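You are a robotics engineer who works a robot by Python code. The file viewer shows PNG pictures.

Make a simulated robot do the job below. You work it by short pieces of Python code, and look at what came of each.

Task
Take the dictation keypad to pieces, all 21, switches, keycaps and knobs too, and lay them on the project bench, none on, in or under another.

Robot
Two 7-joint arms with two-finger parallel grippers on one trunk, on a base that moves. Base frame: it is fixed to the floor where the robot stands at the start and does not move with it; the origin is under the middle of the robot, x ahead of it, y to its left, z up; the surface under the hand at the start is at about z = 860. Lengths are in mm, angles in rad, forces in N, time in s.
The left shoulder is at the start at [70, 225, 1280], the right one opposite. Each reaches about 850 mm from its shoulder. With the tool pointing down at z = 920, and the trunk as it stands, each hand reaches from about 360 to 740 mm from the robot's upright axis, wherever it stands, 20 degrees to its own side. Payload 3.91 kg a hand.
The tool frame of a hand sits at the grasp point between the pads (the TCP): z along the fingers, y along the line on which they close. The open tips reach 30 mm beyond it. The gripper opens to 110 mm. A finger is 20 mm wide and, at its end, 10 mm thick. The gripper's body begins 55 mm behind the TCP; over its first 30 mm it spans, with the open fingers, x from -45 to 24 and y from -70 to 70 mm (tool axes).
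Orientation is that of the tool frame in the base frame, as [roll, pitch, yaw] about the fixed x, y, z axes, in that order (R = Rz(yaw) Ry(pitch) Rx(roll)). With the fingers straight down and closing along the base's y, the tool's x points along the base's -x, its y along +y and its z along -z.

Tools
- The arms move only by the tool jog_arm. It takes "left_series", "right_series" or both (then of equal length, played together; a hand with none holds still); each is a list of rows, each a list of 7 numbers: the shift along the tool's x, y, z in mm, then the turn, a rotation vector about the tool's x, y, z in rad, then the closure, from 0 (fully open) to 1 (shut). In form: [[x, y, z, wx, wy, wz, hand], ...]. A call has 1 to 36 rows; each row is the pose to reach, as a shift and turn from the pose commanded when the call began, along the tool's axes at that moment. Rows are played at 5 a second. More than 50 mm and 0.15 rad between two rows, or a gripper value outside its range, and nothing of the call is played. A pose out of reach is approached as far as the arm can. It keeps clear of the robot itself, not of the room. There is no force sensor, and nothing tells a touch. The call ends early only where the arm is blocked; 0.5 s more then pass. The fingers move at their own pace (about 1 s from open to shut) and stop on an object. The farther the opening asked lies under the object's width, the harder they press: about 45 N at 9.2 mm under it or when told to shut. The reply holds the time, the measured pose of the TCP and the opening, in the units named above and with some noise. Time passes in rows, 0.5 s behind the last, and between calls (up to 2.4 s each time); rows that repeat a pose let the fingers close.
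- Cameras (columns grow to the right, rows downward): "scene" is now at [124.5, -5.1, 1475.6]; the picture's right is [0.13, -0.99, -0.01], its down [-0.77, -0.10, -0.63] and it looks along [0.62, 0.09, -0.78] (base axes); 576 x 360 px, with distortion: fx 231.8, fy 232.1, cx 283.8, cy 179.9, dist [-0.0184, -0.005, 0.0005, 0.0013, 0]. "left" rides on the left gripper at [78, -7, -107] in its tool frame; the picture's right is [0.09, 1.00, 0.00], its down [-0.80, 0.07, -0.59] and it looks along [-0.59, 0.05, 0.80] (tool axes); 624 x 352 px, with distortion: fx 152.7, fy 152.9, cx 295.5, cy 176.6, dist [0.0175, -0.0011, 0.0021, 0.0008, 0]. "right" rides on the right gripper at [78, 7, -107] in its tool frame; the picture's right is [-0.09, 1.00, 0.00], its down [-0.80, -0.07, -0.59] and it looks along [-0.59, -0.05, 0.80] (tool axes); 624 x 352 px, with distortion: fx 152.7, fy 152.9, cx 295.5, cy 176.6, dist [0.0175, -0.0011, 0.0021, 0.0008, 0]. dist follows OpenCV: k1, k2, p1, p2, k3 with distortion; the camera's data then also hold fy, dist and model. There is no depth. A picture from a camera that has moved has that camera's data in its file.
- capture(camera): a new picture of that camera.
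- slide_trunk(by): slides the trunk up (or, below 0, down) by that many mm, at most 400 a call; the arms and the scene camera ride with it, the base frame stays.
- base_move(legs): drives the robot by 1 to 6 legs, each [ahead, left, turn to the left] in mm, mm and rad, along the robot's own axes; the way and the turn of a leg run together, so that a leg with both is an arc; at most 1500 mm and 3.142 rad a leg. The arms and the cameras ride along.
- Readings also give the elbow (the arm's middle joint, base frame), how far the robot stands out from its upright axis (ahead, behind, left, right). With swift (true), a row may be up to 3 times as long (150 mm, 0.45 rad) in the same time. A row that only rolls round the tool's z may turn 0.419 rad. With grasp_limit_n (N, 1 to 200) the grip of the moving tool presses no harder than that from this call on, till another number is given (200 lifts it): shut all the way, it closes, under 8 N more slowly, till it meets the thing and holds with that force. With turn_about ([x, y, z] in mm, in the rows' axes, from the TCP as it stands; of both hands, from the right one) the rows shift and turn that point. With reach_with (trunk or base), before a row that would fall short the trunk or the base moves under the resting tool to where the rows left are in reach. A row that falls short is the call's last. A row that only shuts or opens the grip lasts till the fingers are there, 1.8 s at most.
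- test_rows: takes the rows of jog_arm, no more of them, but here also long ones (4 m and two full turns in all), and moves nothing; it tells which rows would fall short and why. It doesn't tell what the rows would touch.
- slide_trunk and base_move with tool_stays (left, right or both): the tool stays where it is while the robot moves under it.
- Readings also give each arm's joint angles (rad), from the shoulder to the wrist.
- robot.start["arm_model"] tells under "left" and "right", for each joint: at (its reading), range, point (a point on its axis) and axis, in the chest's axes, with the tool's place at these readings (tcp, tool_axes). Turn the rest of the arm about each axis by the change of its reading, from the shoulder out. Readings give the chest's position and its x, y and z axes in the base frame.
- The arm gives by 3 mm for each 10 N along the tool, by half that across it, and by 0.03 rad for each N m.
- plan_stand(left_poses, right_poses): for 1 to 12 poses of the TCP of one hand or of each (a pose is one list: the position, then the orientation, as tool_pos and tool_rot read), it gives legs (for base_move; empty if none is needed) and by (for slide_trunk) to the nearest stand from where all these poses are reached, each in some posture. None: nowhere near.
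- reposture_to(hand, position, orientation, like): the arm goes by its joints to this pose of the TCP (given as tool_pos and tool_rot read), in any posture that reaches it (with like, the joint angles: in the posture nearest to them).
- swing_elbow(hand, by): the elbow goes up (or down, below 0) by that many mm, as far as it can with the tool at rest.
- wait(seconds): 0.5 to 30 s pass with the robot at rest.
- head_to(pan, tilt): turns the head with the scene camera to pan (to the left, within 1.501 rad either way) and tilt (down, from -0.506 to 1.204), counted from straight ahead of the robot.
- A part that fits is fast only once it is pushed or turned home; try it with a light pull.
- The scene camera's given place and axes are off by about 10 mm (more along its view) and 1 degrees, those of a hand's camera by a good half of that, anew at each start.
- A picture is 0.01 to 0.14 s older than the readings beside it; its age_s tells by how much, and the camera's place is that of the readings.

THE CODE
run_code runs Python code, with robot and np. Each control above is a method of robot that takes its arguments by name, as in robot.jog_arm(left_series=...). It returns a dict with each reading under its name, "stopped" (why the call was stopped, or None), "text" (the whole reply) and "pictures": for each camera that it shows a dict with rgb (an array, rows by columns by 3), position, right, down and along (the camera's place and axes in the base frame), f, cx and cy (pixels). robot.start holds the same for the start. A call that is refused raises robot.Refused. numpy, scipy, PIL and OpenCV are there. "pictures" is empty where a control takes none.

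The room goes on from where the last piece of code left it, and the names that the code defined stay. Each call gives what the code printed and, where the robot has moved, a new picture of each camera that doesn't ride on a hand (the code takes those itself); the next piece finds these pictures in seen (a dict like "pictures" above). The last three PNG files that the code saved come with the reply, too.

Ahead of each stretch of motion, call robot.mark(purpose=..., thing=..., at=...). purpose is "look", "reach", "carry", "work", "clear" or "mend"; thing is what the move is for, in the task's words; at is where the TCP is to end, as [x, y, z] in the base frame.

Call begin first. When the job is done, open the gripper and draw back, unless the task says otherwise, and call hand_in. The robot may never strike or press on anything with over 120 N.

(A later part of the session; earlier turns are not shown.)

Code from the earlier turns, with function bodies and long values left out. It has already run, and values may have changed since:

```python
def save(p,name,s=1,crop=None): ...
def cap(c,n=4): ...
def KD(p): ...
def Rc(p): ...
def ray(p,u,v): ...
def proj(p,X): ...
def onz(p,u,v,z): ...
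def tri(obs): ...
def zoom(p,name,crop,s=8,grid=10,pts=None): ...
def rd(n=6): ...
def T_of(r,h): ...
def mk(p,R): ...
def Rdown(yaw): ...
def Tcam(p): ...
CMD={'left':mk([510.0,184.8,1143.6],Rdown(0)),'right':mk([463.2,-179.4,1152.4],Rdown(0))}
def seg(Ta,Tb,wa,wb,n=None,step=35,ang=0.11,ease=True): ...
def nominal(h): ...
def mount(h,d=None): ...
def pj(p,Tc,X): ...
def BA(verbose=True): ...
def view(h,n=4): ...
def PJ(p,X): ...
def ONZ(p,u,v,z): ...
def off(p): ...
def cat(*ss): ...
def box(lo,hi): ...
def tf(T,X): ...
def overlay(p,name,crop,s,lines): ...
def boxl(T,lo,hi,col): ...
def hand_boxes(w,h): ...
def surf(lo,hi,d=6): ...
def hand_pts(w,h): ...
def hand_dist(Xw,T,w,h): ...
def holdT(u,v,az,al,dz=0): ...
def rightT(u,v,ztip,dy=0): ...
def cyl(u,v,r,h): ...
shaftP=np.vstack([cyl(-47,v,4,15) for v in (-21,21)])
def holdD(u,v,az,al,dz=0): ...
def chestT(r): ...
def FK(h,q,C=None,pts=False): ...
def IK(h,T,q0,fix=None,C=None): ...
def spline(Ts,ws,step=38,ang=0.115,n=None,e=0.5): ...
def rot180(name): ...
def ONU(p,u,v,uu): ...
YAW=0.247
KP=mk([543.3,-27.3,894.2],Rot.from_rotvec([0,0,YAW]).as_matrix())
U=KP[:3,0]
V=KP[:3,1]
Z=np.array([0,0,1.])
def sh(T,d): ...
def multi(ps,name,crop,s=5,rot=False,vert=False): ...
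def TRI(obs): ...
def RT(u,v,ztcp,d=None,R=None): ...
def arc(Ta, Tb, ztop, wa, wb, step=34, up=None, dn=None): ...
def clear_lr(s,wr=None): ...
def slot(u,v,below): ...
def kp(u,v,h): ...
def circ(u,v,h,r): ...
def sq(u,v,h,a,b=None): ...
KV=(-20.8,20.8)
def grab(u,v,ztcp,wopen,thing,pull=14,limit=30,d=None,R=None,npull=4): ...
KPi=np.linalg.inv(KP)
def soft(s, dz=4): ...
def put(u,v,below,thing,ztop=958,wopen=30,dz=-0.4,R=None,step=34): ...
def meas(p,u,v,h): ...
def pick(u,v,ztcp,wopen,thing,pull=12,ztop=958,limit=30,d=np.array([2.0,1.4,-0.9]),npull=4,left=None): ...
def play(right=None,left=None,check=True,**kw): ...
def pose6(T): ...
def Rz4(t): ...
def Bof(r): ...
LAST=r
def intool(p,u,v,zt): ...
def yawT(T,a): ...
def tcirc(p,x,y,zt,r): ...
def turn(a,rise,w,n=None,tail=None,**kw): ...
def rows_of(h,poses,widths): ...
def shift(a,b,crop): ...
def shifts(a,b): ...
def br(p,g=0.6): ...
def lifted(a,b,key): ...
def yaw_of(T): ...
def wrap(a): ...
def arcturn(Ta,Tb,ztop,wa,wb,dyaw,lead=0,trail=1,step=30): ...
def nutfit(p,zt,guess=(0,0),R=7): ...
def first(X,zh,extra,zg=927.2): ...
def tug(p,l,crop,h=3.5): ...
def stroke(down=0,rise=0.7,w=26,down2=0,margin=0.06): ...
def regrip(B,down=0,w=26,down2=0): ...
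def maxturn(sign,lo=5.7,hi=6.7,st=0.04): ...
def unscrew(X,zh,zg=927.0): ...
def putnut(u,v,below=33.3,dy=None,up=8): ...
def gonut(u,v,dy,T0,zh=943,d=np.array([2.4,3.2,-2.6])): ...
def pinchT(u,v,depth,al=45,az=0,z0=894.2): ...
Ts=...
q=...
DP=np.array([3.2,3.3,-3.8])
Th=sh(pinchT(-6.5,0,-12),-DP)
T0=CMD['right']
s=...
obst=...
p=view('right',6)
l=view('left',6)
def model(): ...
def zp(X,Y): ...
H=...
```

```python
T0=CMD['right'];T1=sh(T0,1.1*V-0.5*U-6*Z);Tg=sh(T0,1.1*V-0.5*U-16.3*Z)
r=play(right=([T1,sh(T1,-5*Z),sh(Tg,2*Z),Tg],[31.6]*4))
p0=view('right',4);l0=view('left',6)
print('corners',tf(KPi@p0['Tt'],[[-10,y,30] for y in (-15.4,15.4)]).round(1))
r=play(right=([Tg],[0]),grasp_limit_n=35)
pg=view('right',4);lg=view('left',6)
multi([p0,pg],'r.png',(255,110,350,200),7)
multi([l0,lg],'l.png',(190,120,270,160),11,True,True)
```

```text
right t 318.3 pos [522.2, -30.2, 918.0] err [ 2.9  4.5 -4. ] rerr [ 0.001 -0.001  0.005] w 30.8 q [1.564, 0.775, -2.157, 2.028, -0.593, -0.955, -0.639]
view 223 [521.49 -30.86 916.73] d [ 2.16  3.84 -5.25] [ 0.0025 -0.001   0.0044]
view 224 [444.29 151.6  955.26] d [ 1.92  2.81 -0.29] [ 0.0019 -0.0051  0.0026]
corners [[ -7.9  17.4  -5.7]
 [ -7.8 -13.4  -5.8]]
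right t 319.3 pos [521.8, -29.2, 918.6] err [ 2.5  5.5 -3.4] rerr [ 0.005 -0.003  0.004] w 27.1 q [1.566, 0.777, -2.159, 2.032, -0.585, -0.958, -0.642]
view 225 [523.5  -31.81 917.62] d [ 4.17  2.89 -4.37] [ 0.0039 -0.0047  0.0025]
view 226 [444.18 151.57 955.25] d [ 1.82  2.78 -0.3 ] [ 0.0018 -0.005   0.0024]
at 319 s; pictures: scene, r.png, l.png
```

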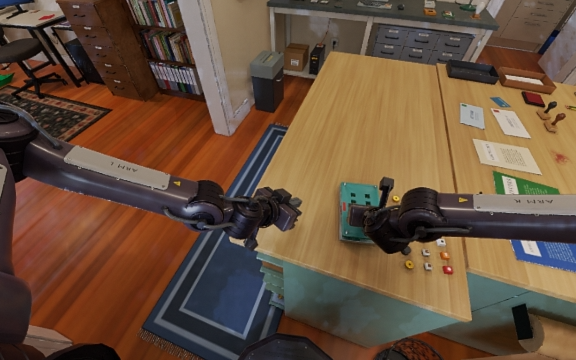

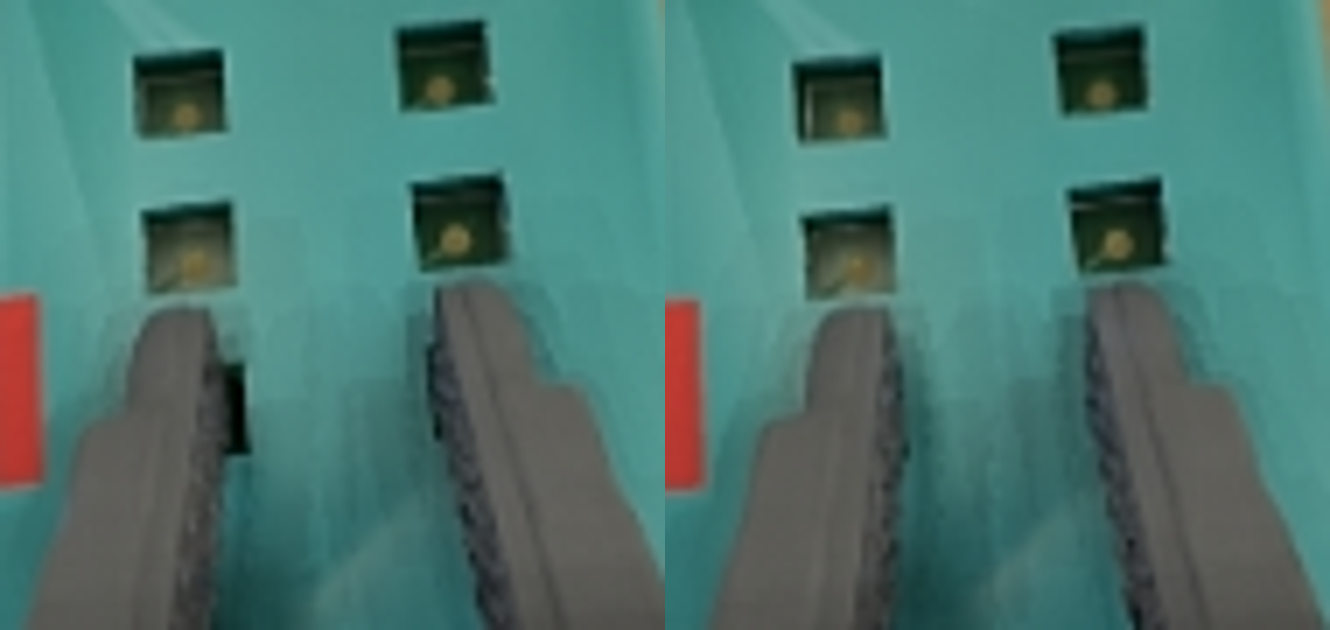

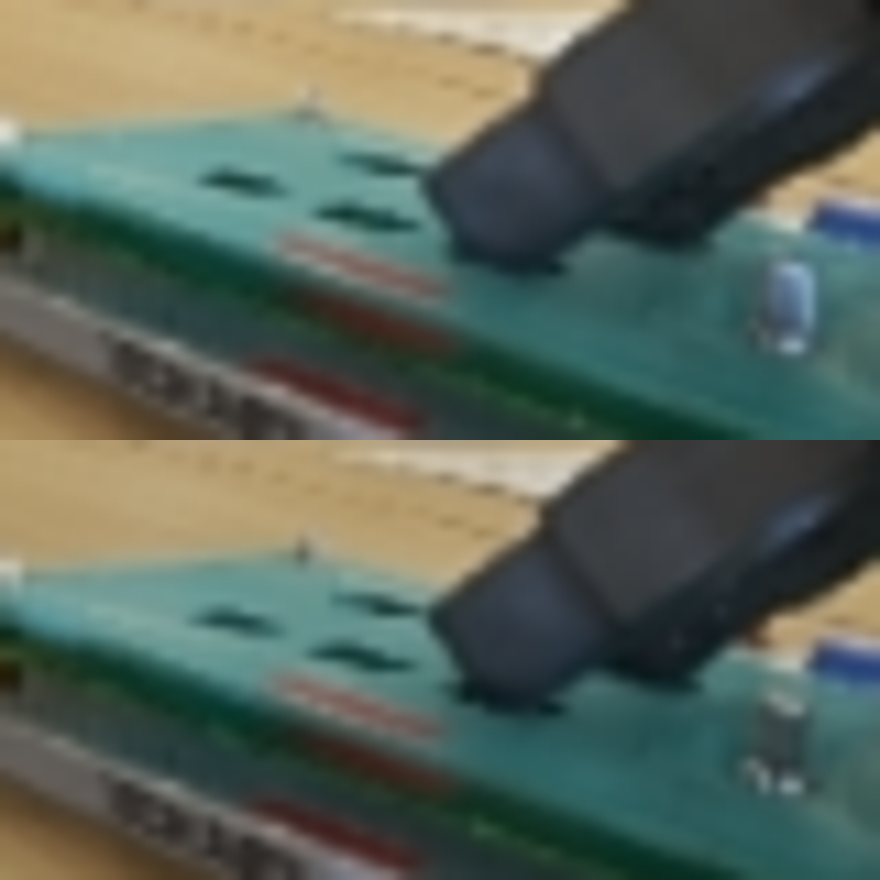

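```python
robot.mark(purpose='carry',thing='plate',at=pinchT(198,30,5,z0=869)[:3,3].tolist())
r=play(right=seg(CMD['right'],sh(CMD['right'],9*Z),0,0,n=5,ease=False))
p1=view('right',4);l1=view('left',6)
multi([pg,p1],'r.png',(220,80,390,210),4)
multi([lg,l1],'l.png',(125,90,295,165),7,True,True)
```

```text
right t 320.6 pos [522.3, -31.8, 927.3] err [ 3.   2.9 -3.7] rerr [ 0.007 -0.002  0.005] w 27.1 q [1.576, 0.791, -2.142, 2.049, -0.621, -0.953, -0.625]
view 227 [521.43 -31.97 926.66] d [ 2.1   2.73 -4.33] [ 0.008  -0.0042  0.0028]
view 228 [444.38 151.59 955.25] d [ 2.02  2.8  -0.3 ] [ 0.0019 -0.0051  0.0024]
at 321 s; pictures: scene, r.png, l.png
```

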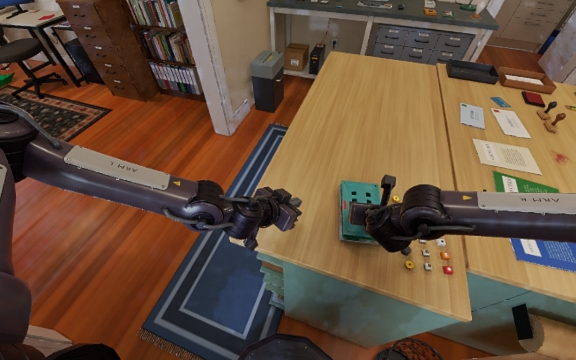

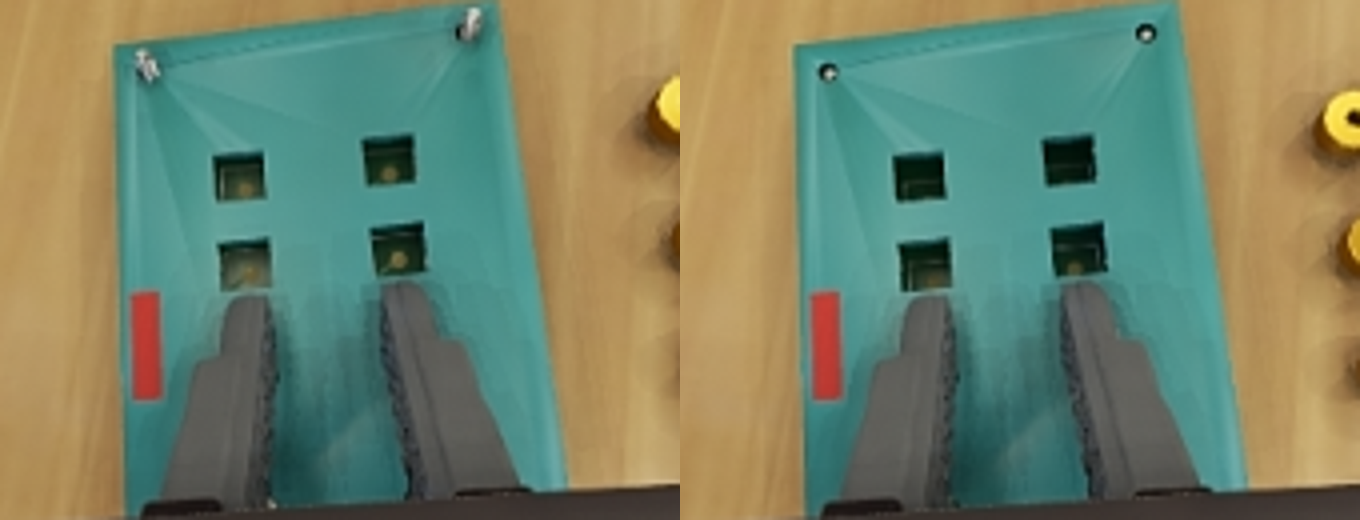

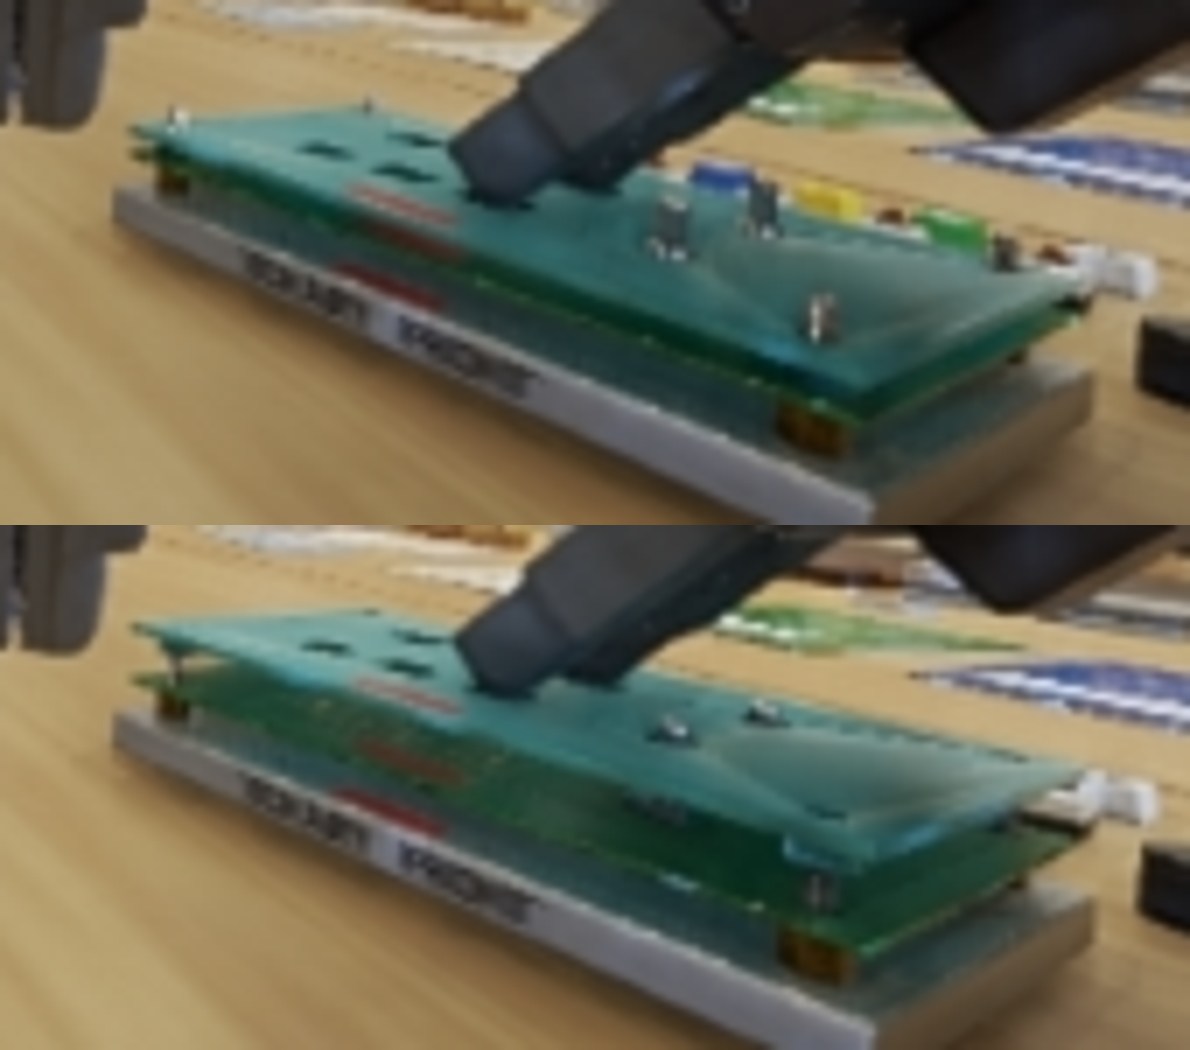

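```python
T0=CMD['right'];D=210*U+25*V
Tp=sh(Tg,D-25.1*Z)
s=spline([T0,sh(Tg,21*Z),sh(Tg,31*Z+D*.02),sh(Tg,34*Z+D*.3),sh(Tg,34*Z+D*.8),sh(Tg,24*Z+D*.985),sh(Tg,0*Z+D),sh(Tp,7*Z)],[0]*8,step=17,e=.7)
print(len(s[0]),[(tf(KPi,T[:3,3])-tf(KPi,Tg[:3,3]))[0].round(0).tolist() for T in s[0]])
print([round(hand_dist(obst,sh(T,DP),28,'right')) for T in s[0]],round(hand_dist(obst,sh(Tp,DP),28,'right')))
r=play(right=s)
p2=view('right',4);l2=view('left',8)
multi([pg,p2],'r.png',(220,80,390,210),4)
zoom(l2,'l.png',(200,110,340,175),9);rot180('l.png')
```

```text
16 [[0.0, 0.0, 16.0], [2.0, 0.0, 28.0], [11.0, 1.0, 32.0], [27.0, 3.0, 33.0], [49.0, 6.0, 34.0], [71.0, 8.0, 34.0], [93.0, 11.0, 34.0], [116.0, 14.0, 34.0], [139.0, 17.0, 34.0], [160.0, 19.0, 34.0], [183.0, 22.0, 33.0], [203.0, 24.0, 27.0], [209.0, 25.0, 16.0], [210.0, 25.0, 0.0], [210.0, 25.0, -11.0], [210.0, 25.0, -18.0]]
[7, 19, 23, 24, 25, 25, 25, 29, 44, 60, 60, 56, 48, 35, 27, 22] 17
right t 324.9 pos [718.1, 46.1, 901.0] err [ 1.3  5.2 -2.9] rerr [ 0.006 -0.002  0.005] w 27.1 q [1.464, 0.374, -2.053, 1.155, -0.51, -0.473, -0.824]
view 229 [719.03  45.08 900.03] d [ 2.19  4.2  -3.85] [ 0.0068 -0.0035  0.0034]
view 230 [444.39 151.6  955.13] d [ 2.02  2.81 -0.42] [ 0.0019 -0.0049  0.0026]
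at 325 s; pictures: scene, r.png, l.png
```

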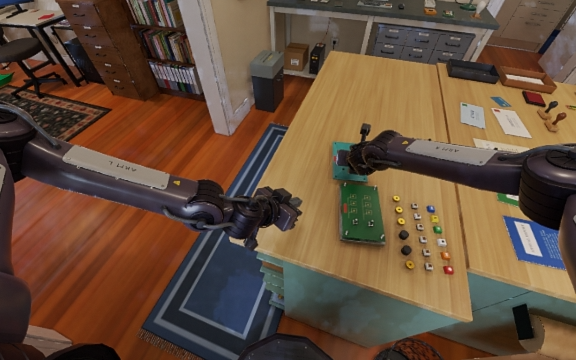

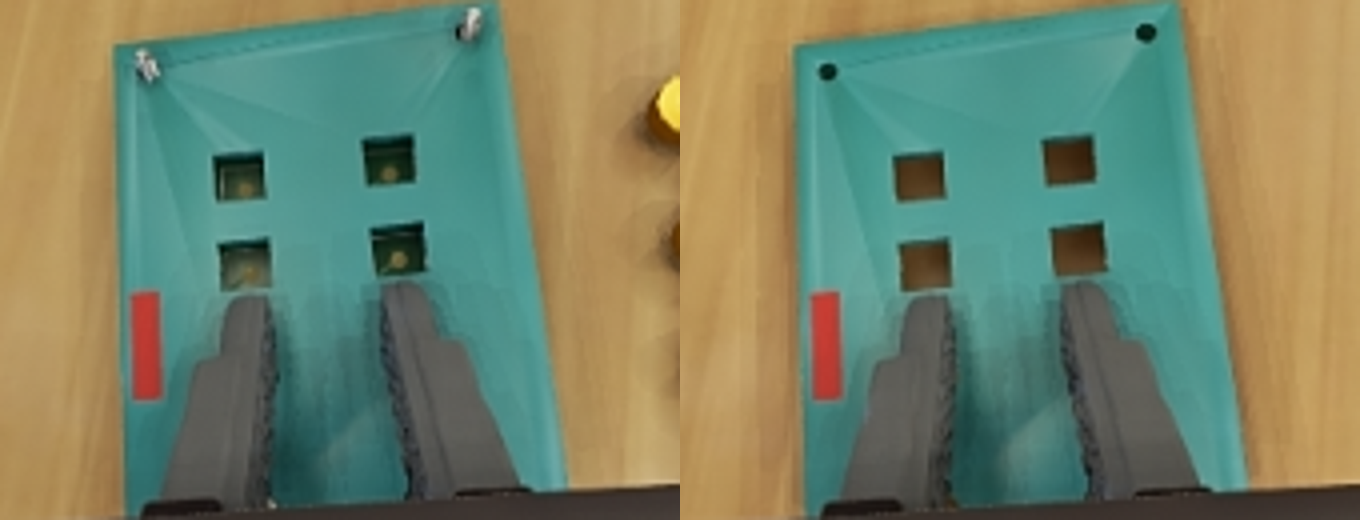

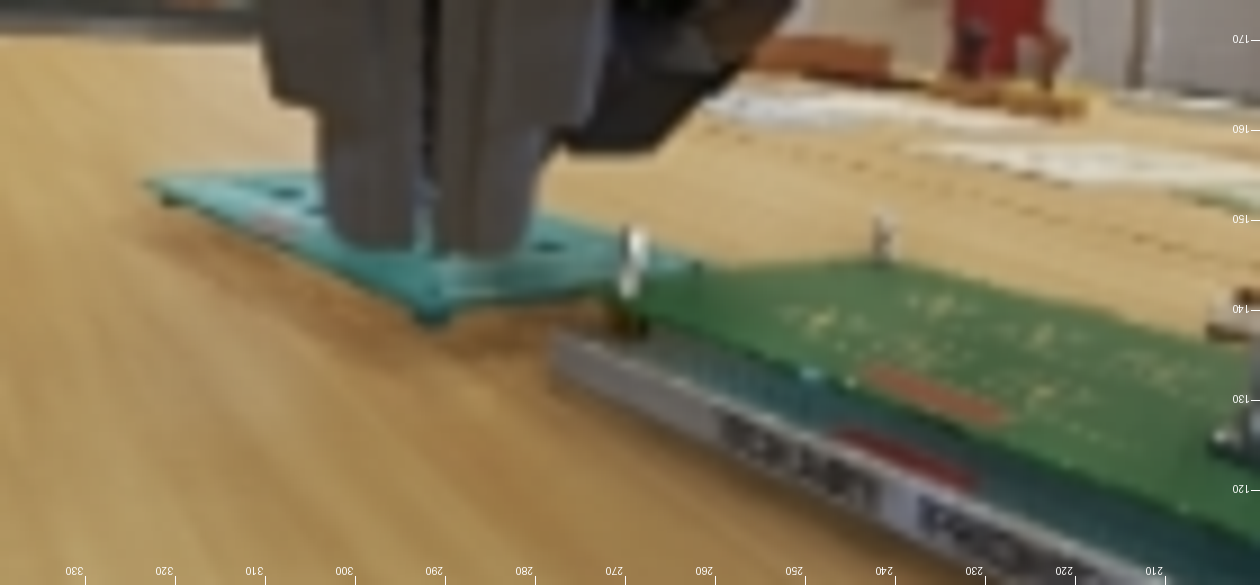

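```python
T0=CMD['right'];Tq=sh(T0,-8.8*Z)
r=play(right=seg(T0,Tq,0,0,n=4))
p3=view('right',3);l3=view('left',8)
robot.mark(purpose='clear',thing='plate',at=sh(Tq,40*Z)[:3,3].tolist())
r=play(right=([Tq],[31.6]))
p4=view('right',3);l4=view('left',8)
print(shift(l2,l3,(282,130,302,143)),shift(l3,l4,(282,130,302,143)),shift(p3,p4,(260,110,335,150)))
multi([l2,l3,l4],'l.png',(255,120,335,162),8,True,True)
multi([p3,p4],'r.png',(255,110,350,200),6)
zoom(l4,'l2.png',(165,105,230,150),16)
```

```text
right t 326.1 pos [718.6, 47.9, 891.5] err [ 1.8  7.  -3.6] rerr [ 0.005 -0.004  0.004] w 27.1 q [1.445, 0.363, -2.058, 1.134, -0.49, -0.473, -0.829]
view 231 [719.09  45.8  892.37] d [ 2.25  4.92 -2.71] [ 0.0064 -0.0061  0.0017]
view 232 [444.09 151.59 955.37] d [ 1.72  2.8  -0.18] [ 0.0019 -0.0052  0.0024]
right t 326.8 pos [719.1, 46.0, 891.4] err [ 2.3  5.1 -3.7] rerr [0.003 0.002 0.003] w 32.2 q [1.445, 0.361, -2.056, 1.127, -0.497, -0.464, -0.829]
view 233 [718.66  44.43 891.48] d [ 1.82  3.54 -3.6 ] [0.0036 0.0026 0.0017]
view 234 [444.38 151.48 955.  ] d [ 2.02  2.69 -0.55] [ 0.002  -0.0046  0.0024]
[ 3.34 -1.25] [-0.22  0.13] [-0.54 -0.75]
at 327 s; pictures: scene, l.png, r.png, l2.png
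```

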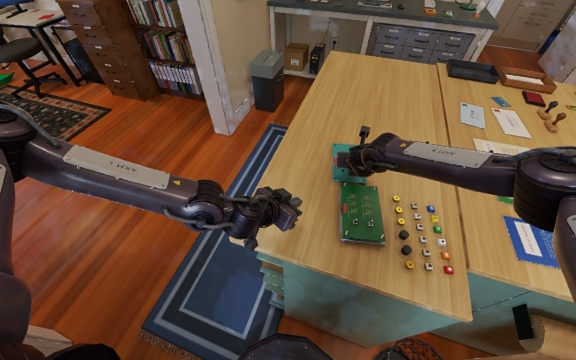

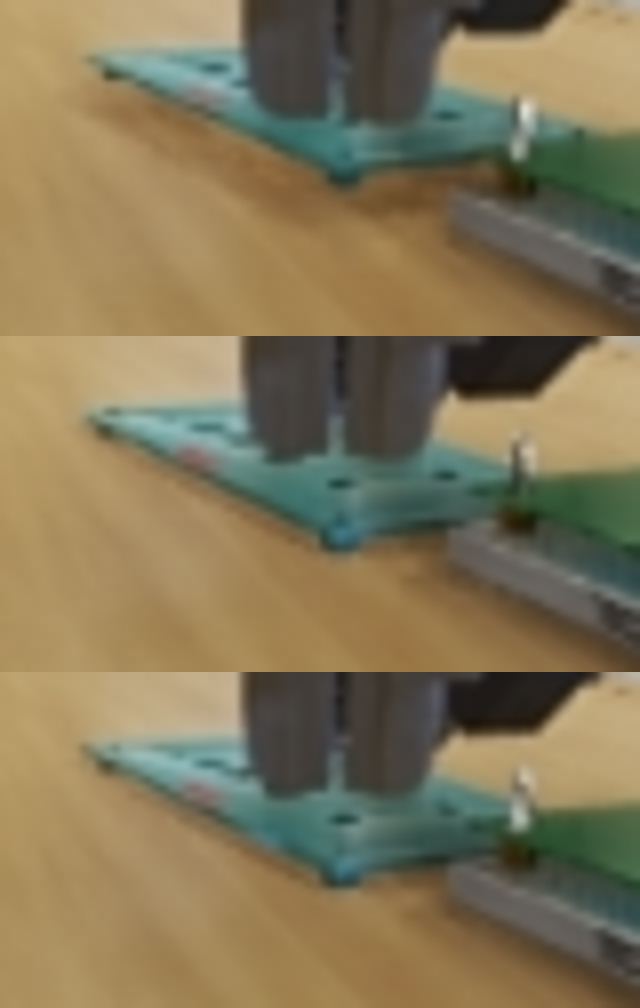

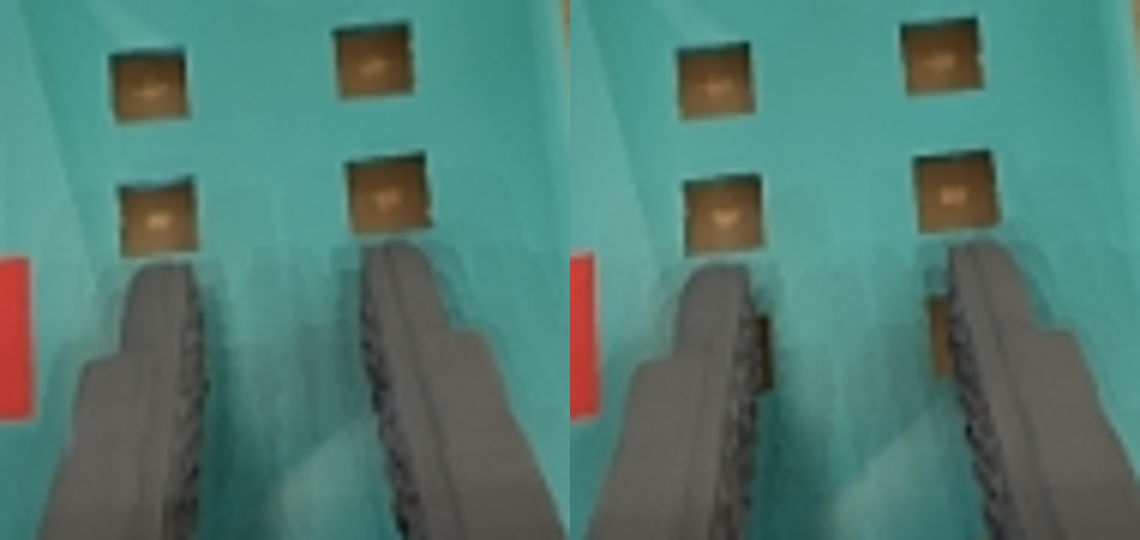

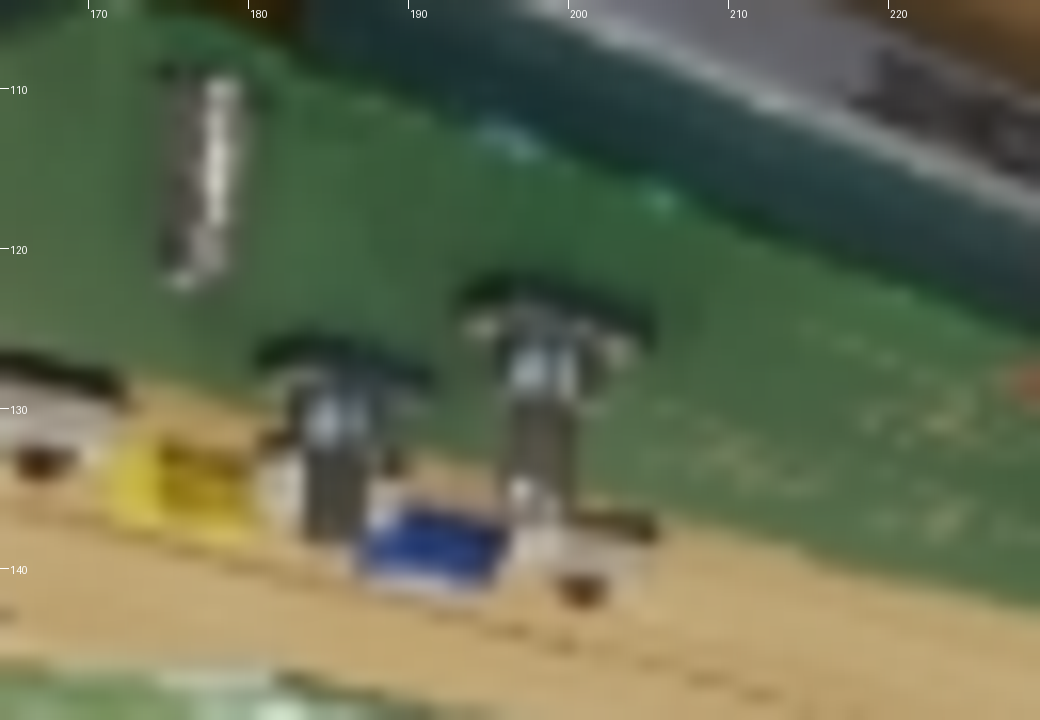

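```python
T0=CMD['right']
Rf=Rdown(YAW+np.pi)
Th=RT(-46.5,1.0,950,np.array([3.0,3.8,-4.0]),Rf)
s=spline([T0,sh(T0,14*Z),mk(sh(T0,52*Z-25*U)[:3,3],pinchT(0,0,0,al=50)[:3,:3]),mk(sh(Th,18*Z+40*U)[:3,3],pinchT(0,0,0,al=84)[:3,:3]),Th],[32,32,36,64,66],step=30,ang=0.1)
obst2=np.vstack([obst,tf(KP,surf(np.array([117,-30,-33.]),np.array([301,82,-25.]),8))])
print(len(s[0]),[round(hand_dist(obst2,sh(T,DP),w,'right')) for T,w in zip(*s)])
TL=holdD(-70,290,50,42,55)
sl=seg(CMD['left'],TL,0,110,n=len(s[0]))
robot.mark(purpose='reach',thing='circuit board',at=RT(-46.5,1,917)[:3,3].tolist())
r=play(right=s,left=sl)
p=view('right',6);l=view('left',6)
overlay(p,'r.png',(225,80,380,205),7,[(sq(-0.6,1,-8.1,90,54.5),'magenta')]+[(sq(-46.5,v+1,-5.1,6),'magenta') for v in (-20.5,20.5)]+[(circ(-46.5,v+1,12,3),'cyan') for v in (-20.5,20.5)])
zoom(l,'l.png',(120,70,420,200),4);rot180('l.png')
```

```text
10 [12, 35, 48, 47, 30, 34, 37, 38, 23, 13]
right t 329.8 pos [497.5, -37.3, 948.0] err [ 2.5  4.2 -6. ] rerr [-0.002 -0.005  0.009] w 65.8 q [1.688, 0.607, -1.944, 1.702, -1.269, 0.054, -0.471]
left t 329.8 pos [394.0, 246.9, 974.4] err [ 2.1  1.  -2.3] rerr [-0.002 -0.009  0.004] w 110.1 q [1.628, 1.269, -2.162, 2.171, -0.248, -0.131, 1.326]
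view 235 [496.88 -37.39 950.57] d [ 1.91  4.11 -3.43] [-0.0006 -0.0017  0.0075]
view 236 [393.41 247.   977.63] d [1.54 1.08 0.93] [-0.003  -0.0077  0.0022]
at 330 s; pictures: scene, r.png, l.png
```

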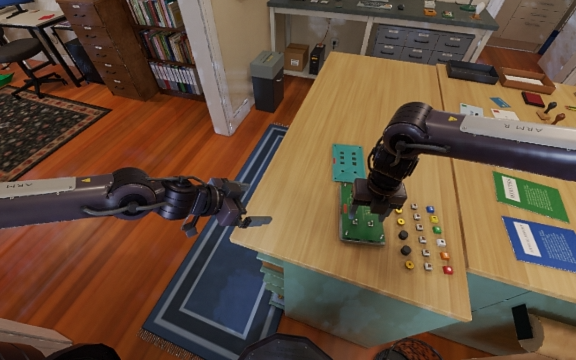

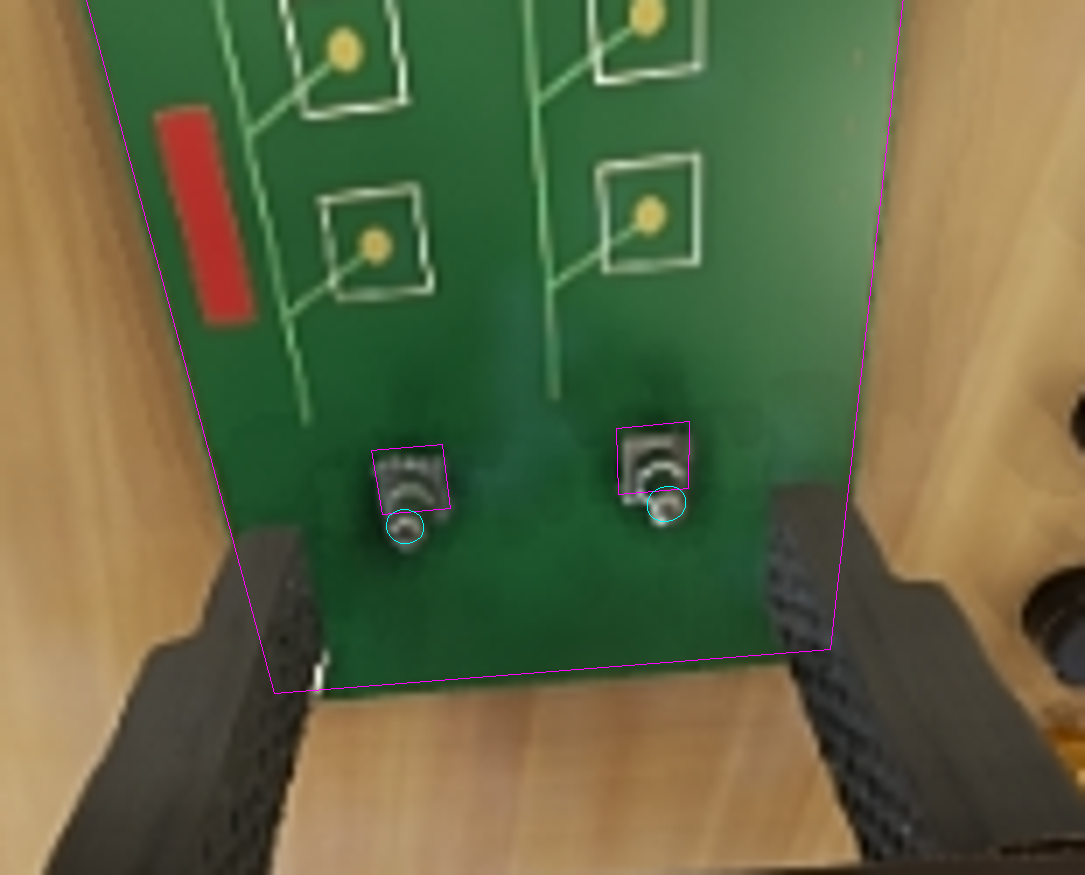

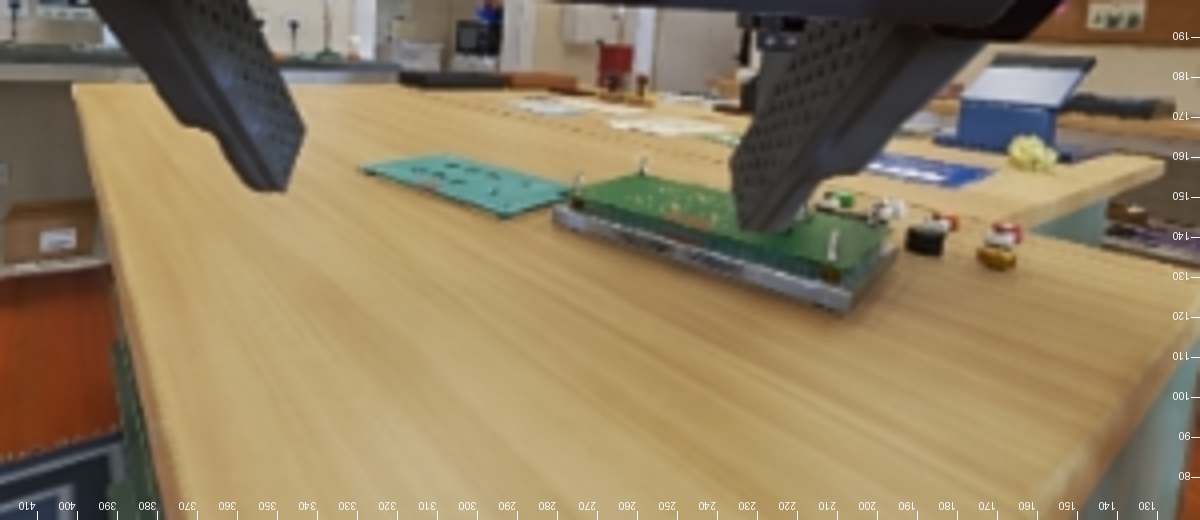

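```python
T0=CMD['right'];Tg=yawT(sh(T0,-32.2*Z-0.5*V+0.6*U),-0.005)
s=cat(seg(T0,sh(Tg,3*Z),66,62,n=3),([Tg],[62]),([Tg],[0]))
r=play(right=s,grasp_limit_n=35)
pg=view('right',4);lg=view('left',6)
assert r['right_width']>44
robot.mark(purpose='carry',thing='circuit board',at=RT(-46.5,140,894)[:3,3].tolist())
r=play(right=seg(Tg,sh(Tg,8*Z),0,0,n=4,ease=False))
p1=view('right',4);l1=view('left',6)
multi([pg,p1],'r.png',(215,40,390,210),4)
multi([lg,l1],'l.png',(190,112,295,165),10,True,True)
```

```text
right t 332.1 pos [498.5, -36.6, 917.4] err [ 2.8  5.2 -4.4] rerr [0.001 0.001 0.006] w 53.3 q [1.623, 0.59, -1.965, 1.655, -1.216, 0.017, -0.492]
view 237 [498.98 -37.42 918.46] d [ 3.31  4.41 -3.34] [0.0013 0.0009 0.0038]
view 238 [393.51 246.79 977.74] d [1.64 0.87 1.04] [-0.003  -0.0078  0.0021]
right t 333.1 pos [499.1, -36.9, 925.9] err [ 3.4  4.9 -3.9] rerr [0.002 0.    0.006] w 53.2 q [1.637, 0.6, -1.957, 1.67, -1.23, 0.024, -0.485]
view 239 [498.62 -39.1  925.01] d [ 2.95  2.74 -4.79] [0.0023 0.0018 0.0062]
view 240 [393.91 246.99 977.62] d [2.03 1.07 0.91] [-0.003  -0.0075  0.0021]
at 333 s; pictures: scene, r.png, l.png
```

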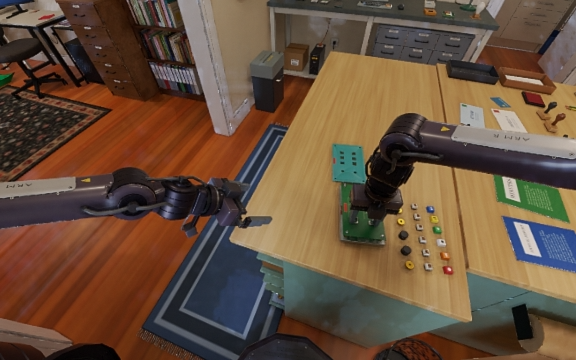

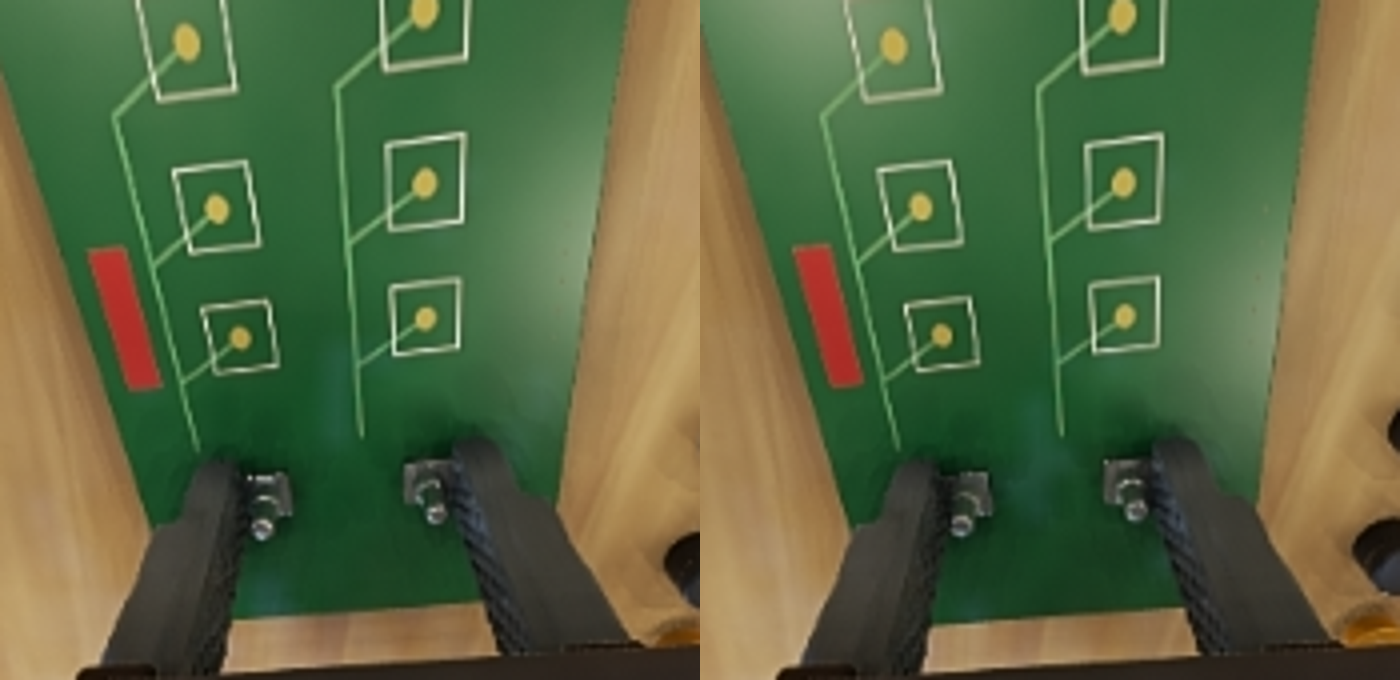

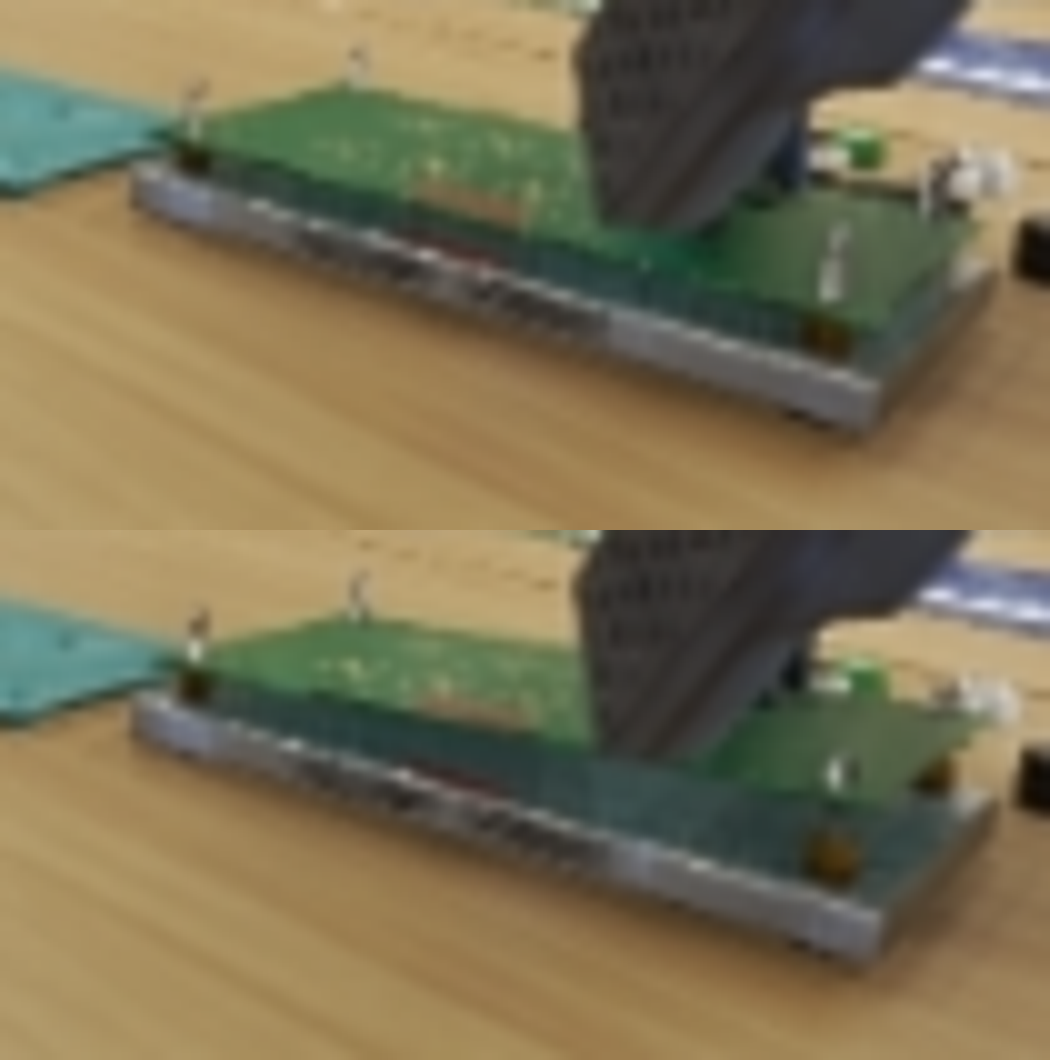

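```python
robot.mark(purpose='mend',thing='circuit board',at=RT(-49,1,916)[:3,3].tolist())
Tg2=sh(Tg,-2.9*Z-2.5*U)
s=cat(seg(CMD['right'],Tg,0,0,n=3,ease=False),([Tg],[60]),([sh(Tg,-2.5*U-1*Z),Tg2],[60,60]))
r=play(right=s)
pa=view('right',4)
r=play(right=([Tg2],[0]),grasp_limit_n=200)
pg=view('right',4);lg=view('left',6)
assert r['right_width']>44
robot.mark(purpose='carry',thing='circuit board',at=RT(-46.5,140,892)[:3,3].tolist())
r=play(right=seg(Tg2,sh(Tg2,9*Z),0,0,n=4,ease=False))
p1=view('right',4);l1=view('left',6)
multi([pg,p1],'r.png',(215,40,390,210),4)
multi([lg,l1],'l.png',(190,112,295,165),10,True,True)
```

```text
right t 335.0 pos [496.1, -37.0, 915.3] err [ 2.9  5.4 -3.6] rerr [ 0.003 -0.     0.004] w 60.1 q [1.618, 0.599, -1.962, 1.667, -1.215, 0.005, -0.487]
view 241 [496.4  -38.2  915.58] d [ 3.16  4.25 -3.32] [ 0.0011 -0.0001  0.0045]
right t 336.3 pos [496.3, -36.9, 915.2] err [ 3.1  5.5 -3.7] rerr [ 0.001 -0.003  0.004] w 52.9 q [1.618, 0.599, -1.962, 1.669, -1.215, 0.002, -0.485]
view 242 [495.98 -38.17 916.17] d [ 2.73  4.28 -2.73] [ 0.0035 -0.0037  0.0036]
view 243 [393.5  246.88 977.63] d [1.63 0.96 0.93] [-0.003  -0.0077  0.002 ]
right t 337.4 pos [495.6, -37.8, 922.4] err [ 2.4  4.6 -5.5] rerr [ 0.003 -0.002  0.004] w 52.9 q [1.63, 0.606, -1.955, 1.681, -1.227, 0.01, -0.482]
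view 244 [495.56 -38.33 923.21] d [ 2.31  4.12 -4.69] [ 0.0025 -0.0033  0.0055]
view 245 [393.61 246.89 977.84] d [1.74 0.97 1.14] [-0.003  -0.0078  0.0021]
at 337 s; pictures: scene, r.png, l.png
```

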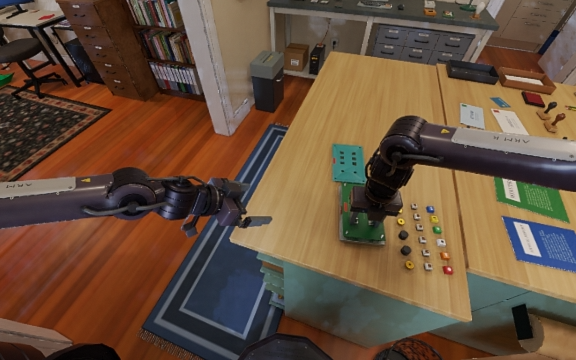

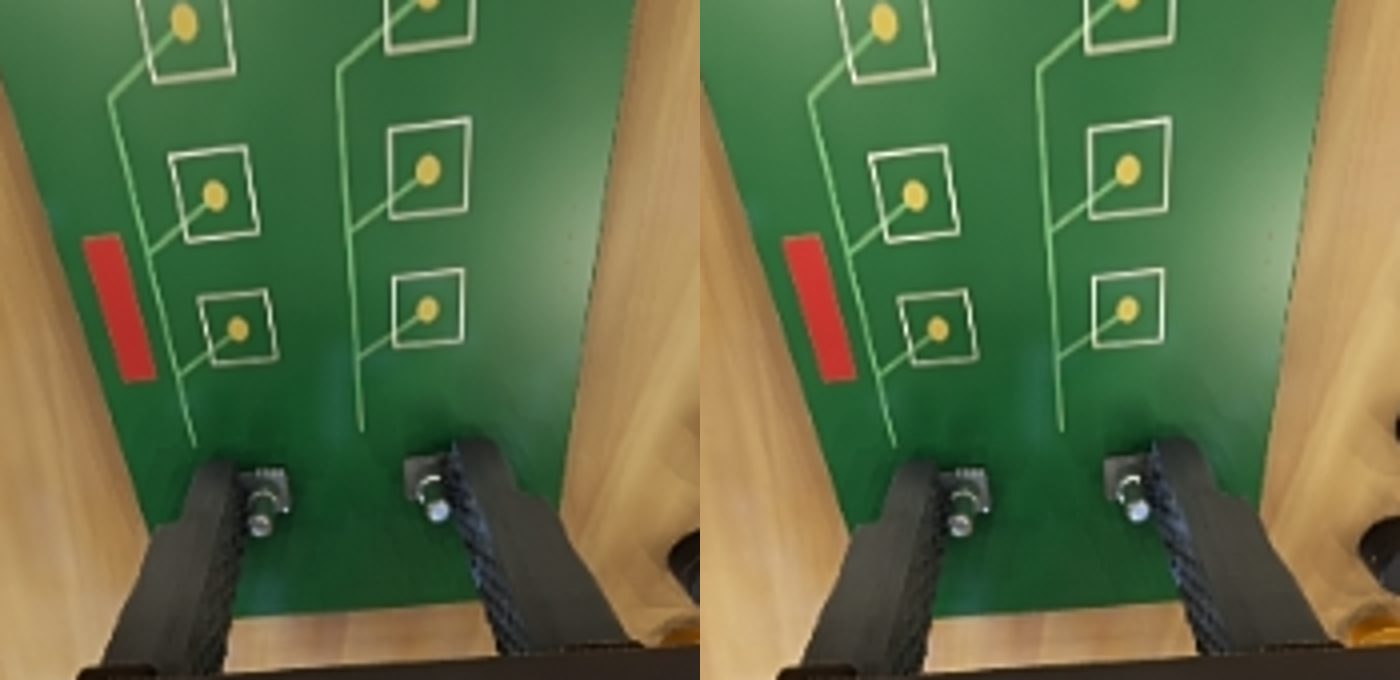

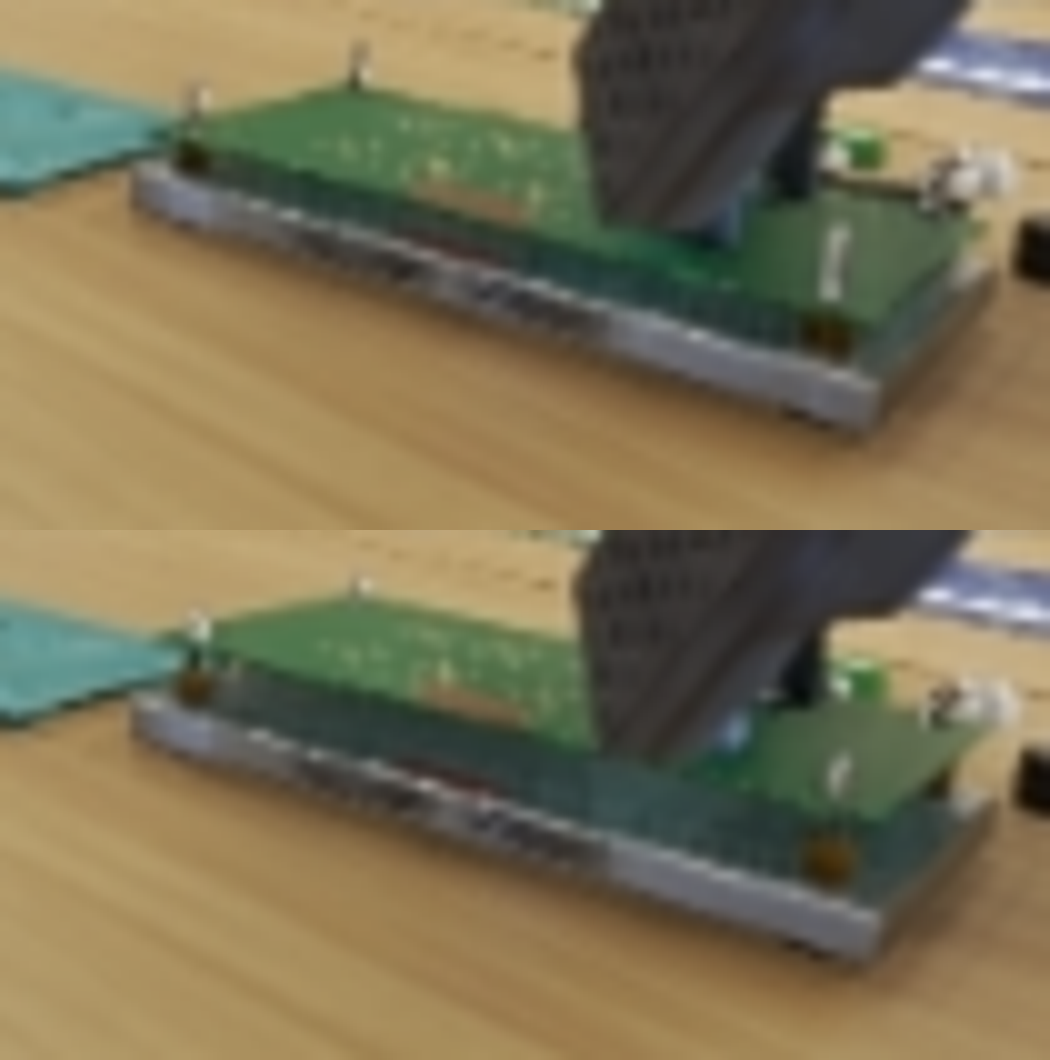

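```python
r=play(right=seg(CMD['right'],sh(Tg2,27*Z),0,0,n=5,ease=False))
p2=view('right',3);l2=view('left',4)
sb=shift(lg,l2,(255,138,284,147));sp=shift(pg,p2,(250,40,340,100));print('base',sb,'board',sp)
multi([lg,l2],'l0.png',(190,112,295,170),7,True,True)
assert np.abs(sb).max()<0.8 and np.abs(sp).max()<1.0
D=142*V+0*U
Tp=sh(Tg2,D-22.5*Z)
s=spline([CMD['right'],sh(Tg2,33*Z+D*.06),sh(Tg2,35*Z+D*.4),sh(Tg2,35*Z+D*.82),sh(Tg2,24*Z+D*.985),sh(Tg2,D),sh(Tp,7*Z)],[0]*7,step=16,e=.7)
X=tf(CMD['left'],hand_pts(110,'left'))
print([round(hand_dist(X,sh(T,DP),53,'right')) for T in s[0]],[(tf(KPi,T[:3,3])-tf(KPi,Tg2[:3,3]))[0].round(0).tolist() for T in s[0]])
r=play(right=s)
p3=view('right',3);l3=view('left',6)
multi([pg,p3],'r.png',(215,40,390,210),4)
zoom(l3,'l.png',(180,85,360,175),7);rot180('l.png')
```

```text
right t 338.6 pos [496.1, -38.0, 941.5] err [ 2.9  4.4 -4.4] rerr [ 0.003 -0.002  0.004] w 52.9 q [1.663, 0.618, -1.934, 1.703, -1.264, 0.033, -0.469]
view 246 [495.01 -38.58 942.54] d [ 1.77  3.87 -3.36] [ 0.0022 -0.003   0.0045]
view 247 [393.6  246.88 977.74] d [1.73 0.96 1.04] [-0.0031 -0.0077  0.002 ]
base [0.37 0.27] board [-0.01 -0.  ]
[186, 177, 162, 145, 127, 109, 92, 75, 63, 57, 57, 57] [[0.0, 6.0, 32.0], [0.0, 16.0, 34.0], [0.0, 31.0, 35.0], [0.0, 50.0, 35.0], [0.0, 70.0, 35.0], [-0.0, 90.0, 35.0], [0.0, 111.0, 35.0], [0.0, 132.0, 31.0], [0.0, 141.0, 20.0], [0.0, 142.0, 3.0], [0.0, 142.0, -8.0], [0.0, 142.0, -16.0]]
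right t 341.5 pos [461.1, 99.3, 900.1] err [ 2.6  4.1 -3.3] rerr [ 0.003 -0.002  0.004] w 52.9 q [1.587, 0.166, -1.986, 1.428, -1.171, 0.075, -0.276]
view 248 [460.72  98.33 899.73] d [ 2.19  3.09 -3.67] [ 0.0026 -0.0031  0.0049]
view 249 [393.51 246.99 977.5 ] d [1.63 1.07 0.8 ] [-0.0031 -0.0073  0.0021]
at 341 s; pictures: scene, l0.png, r.png, l.png
```

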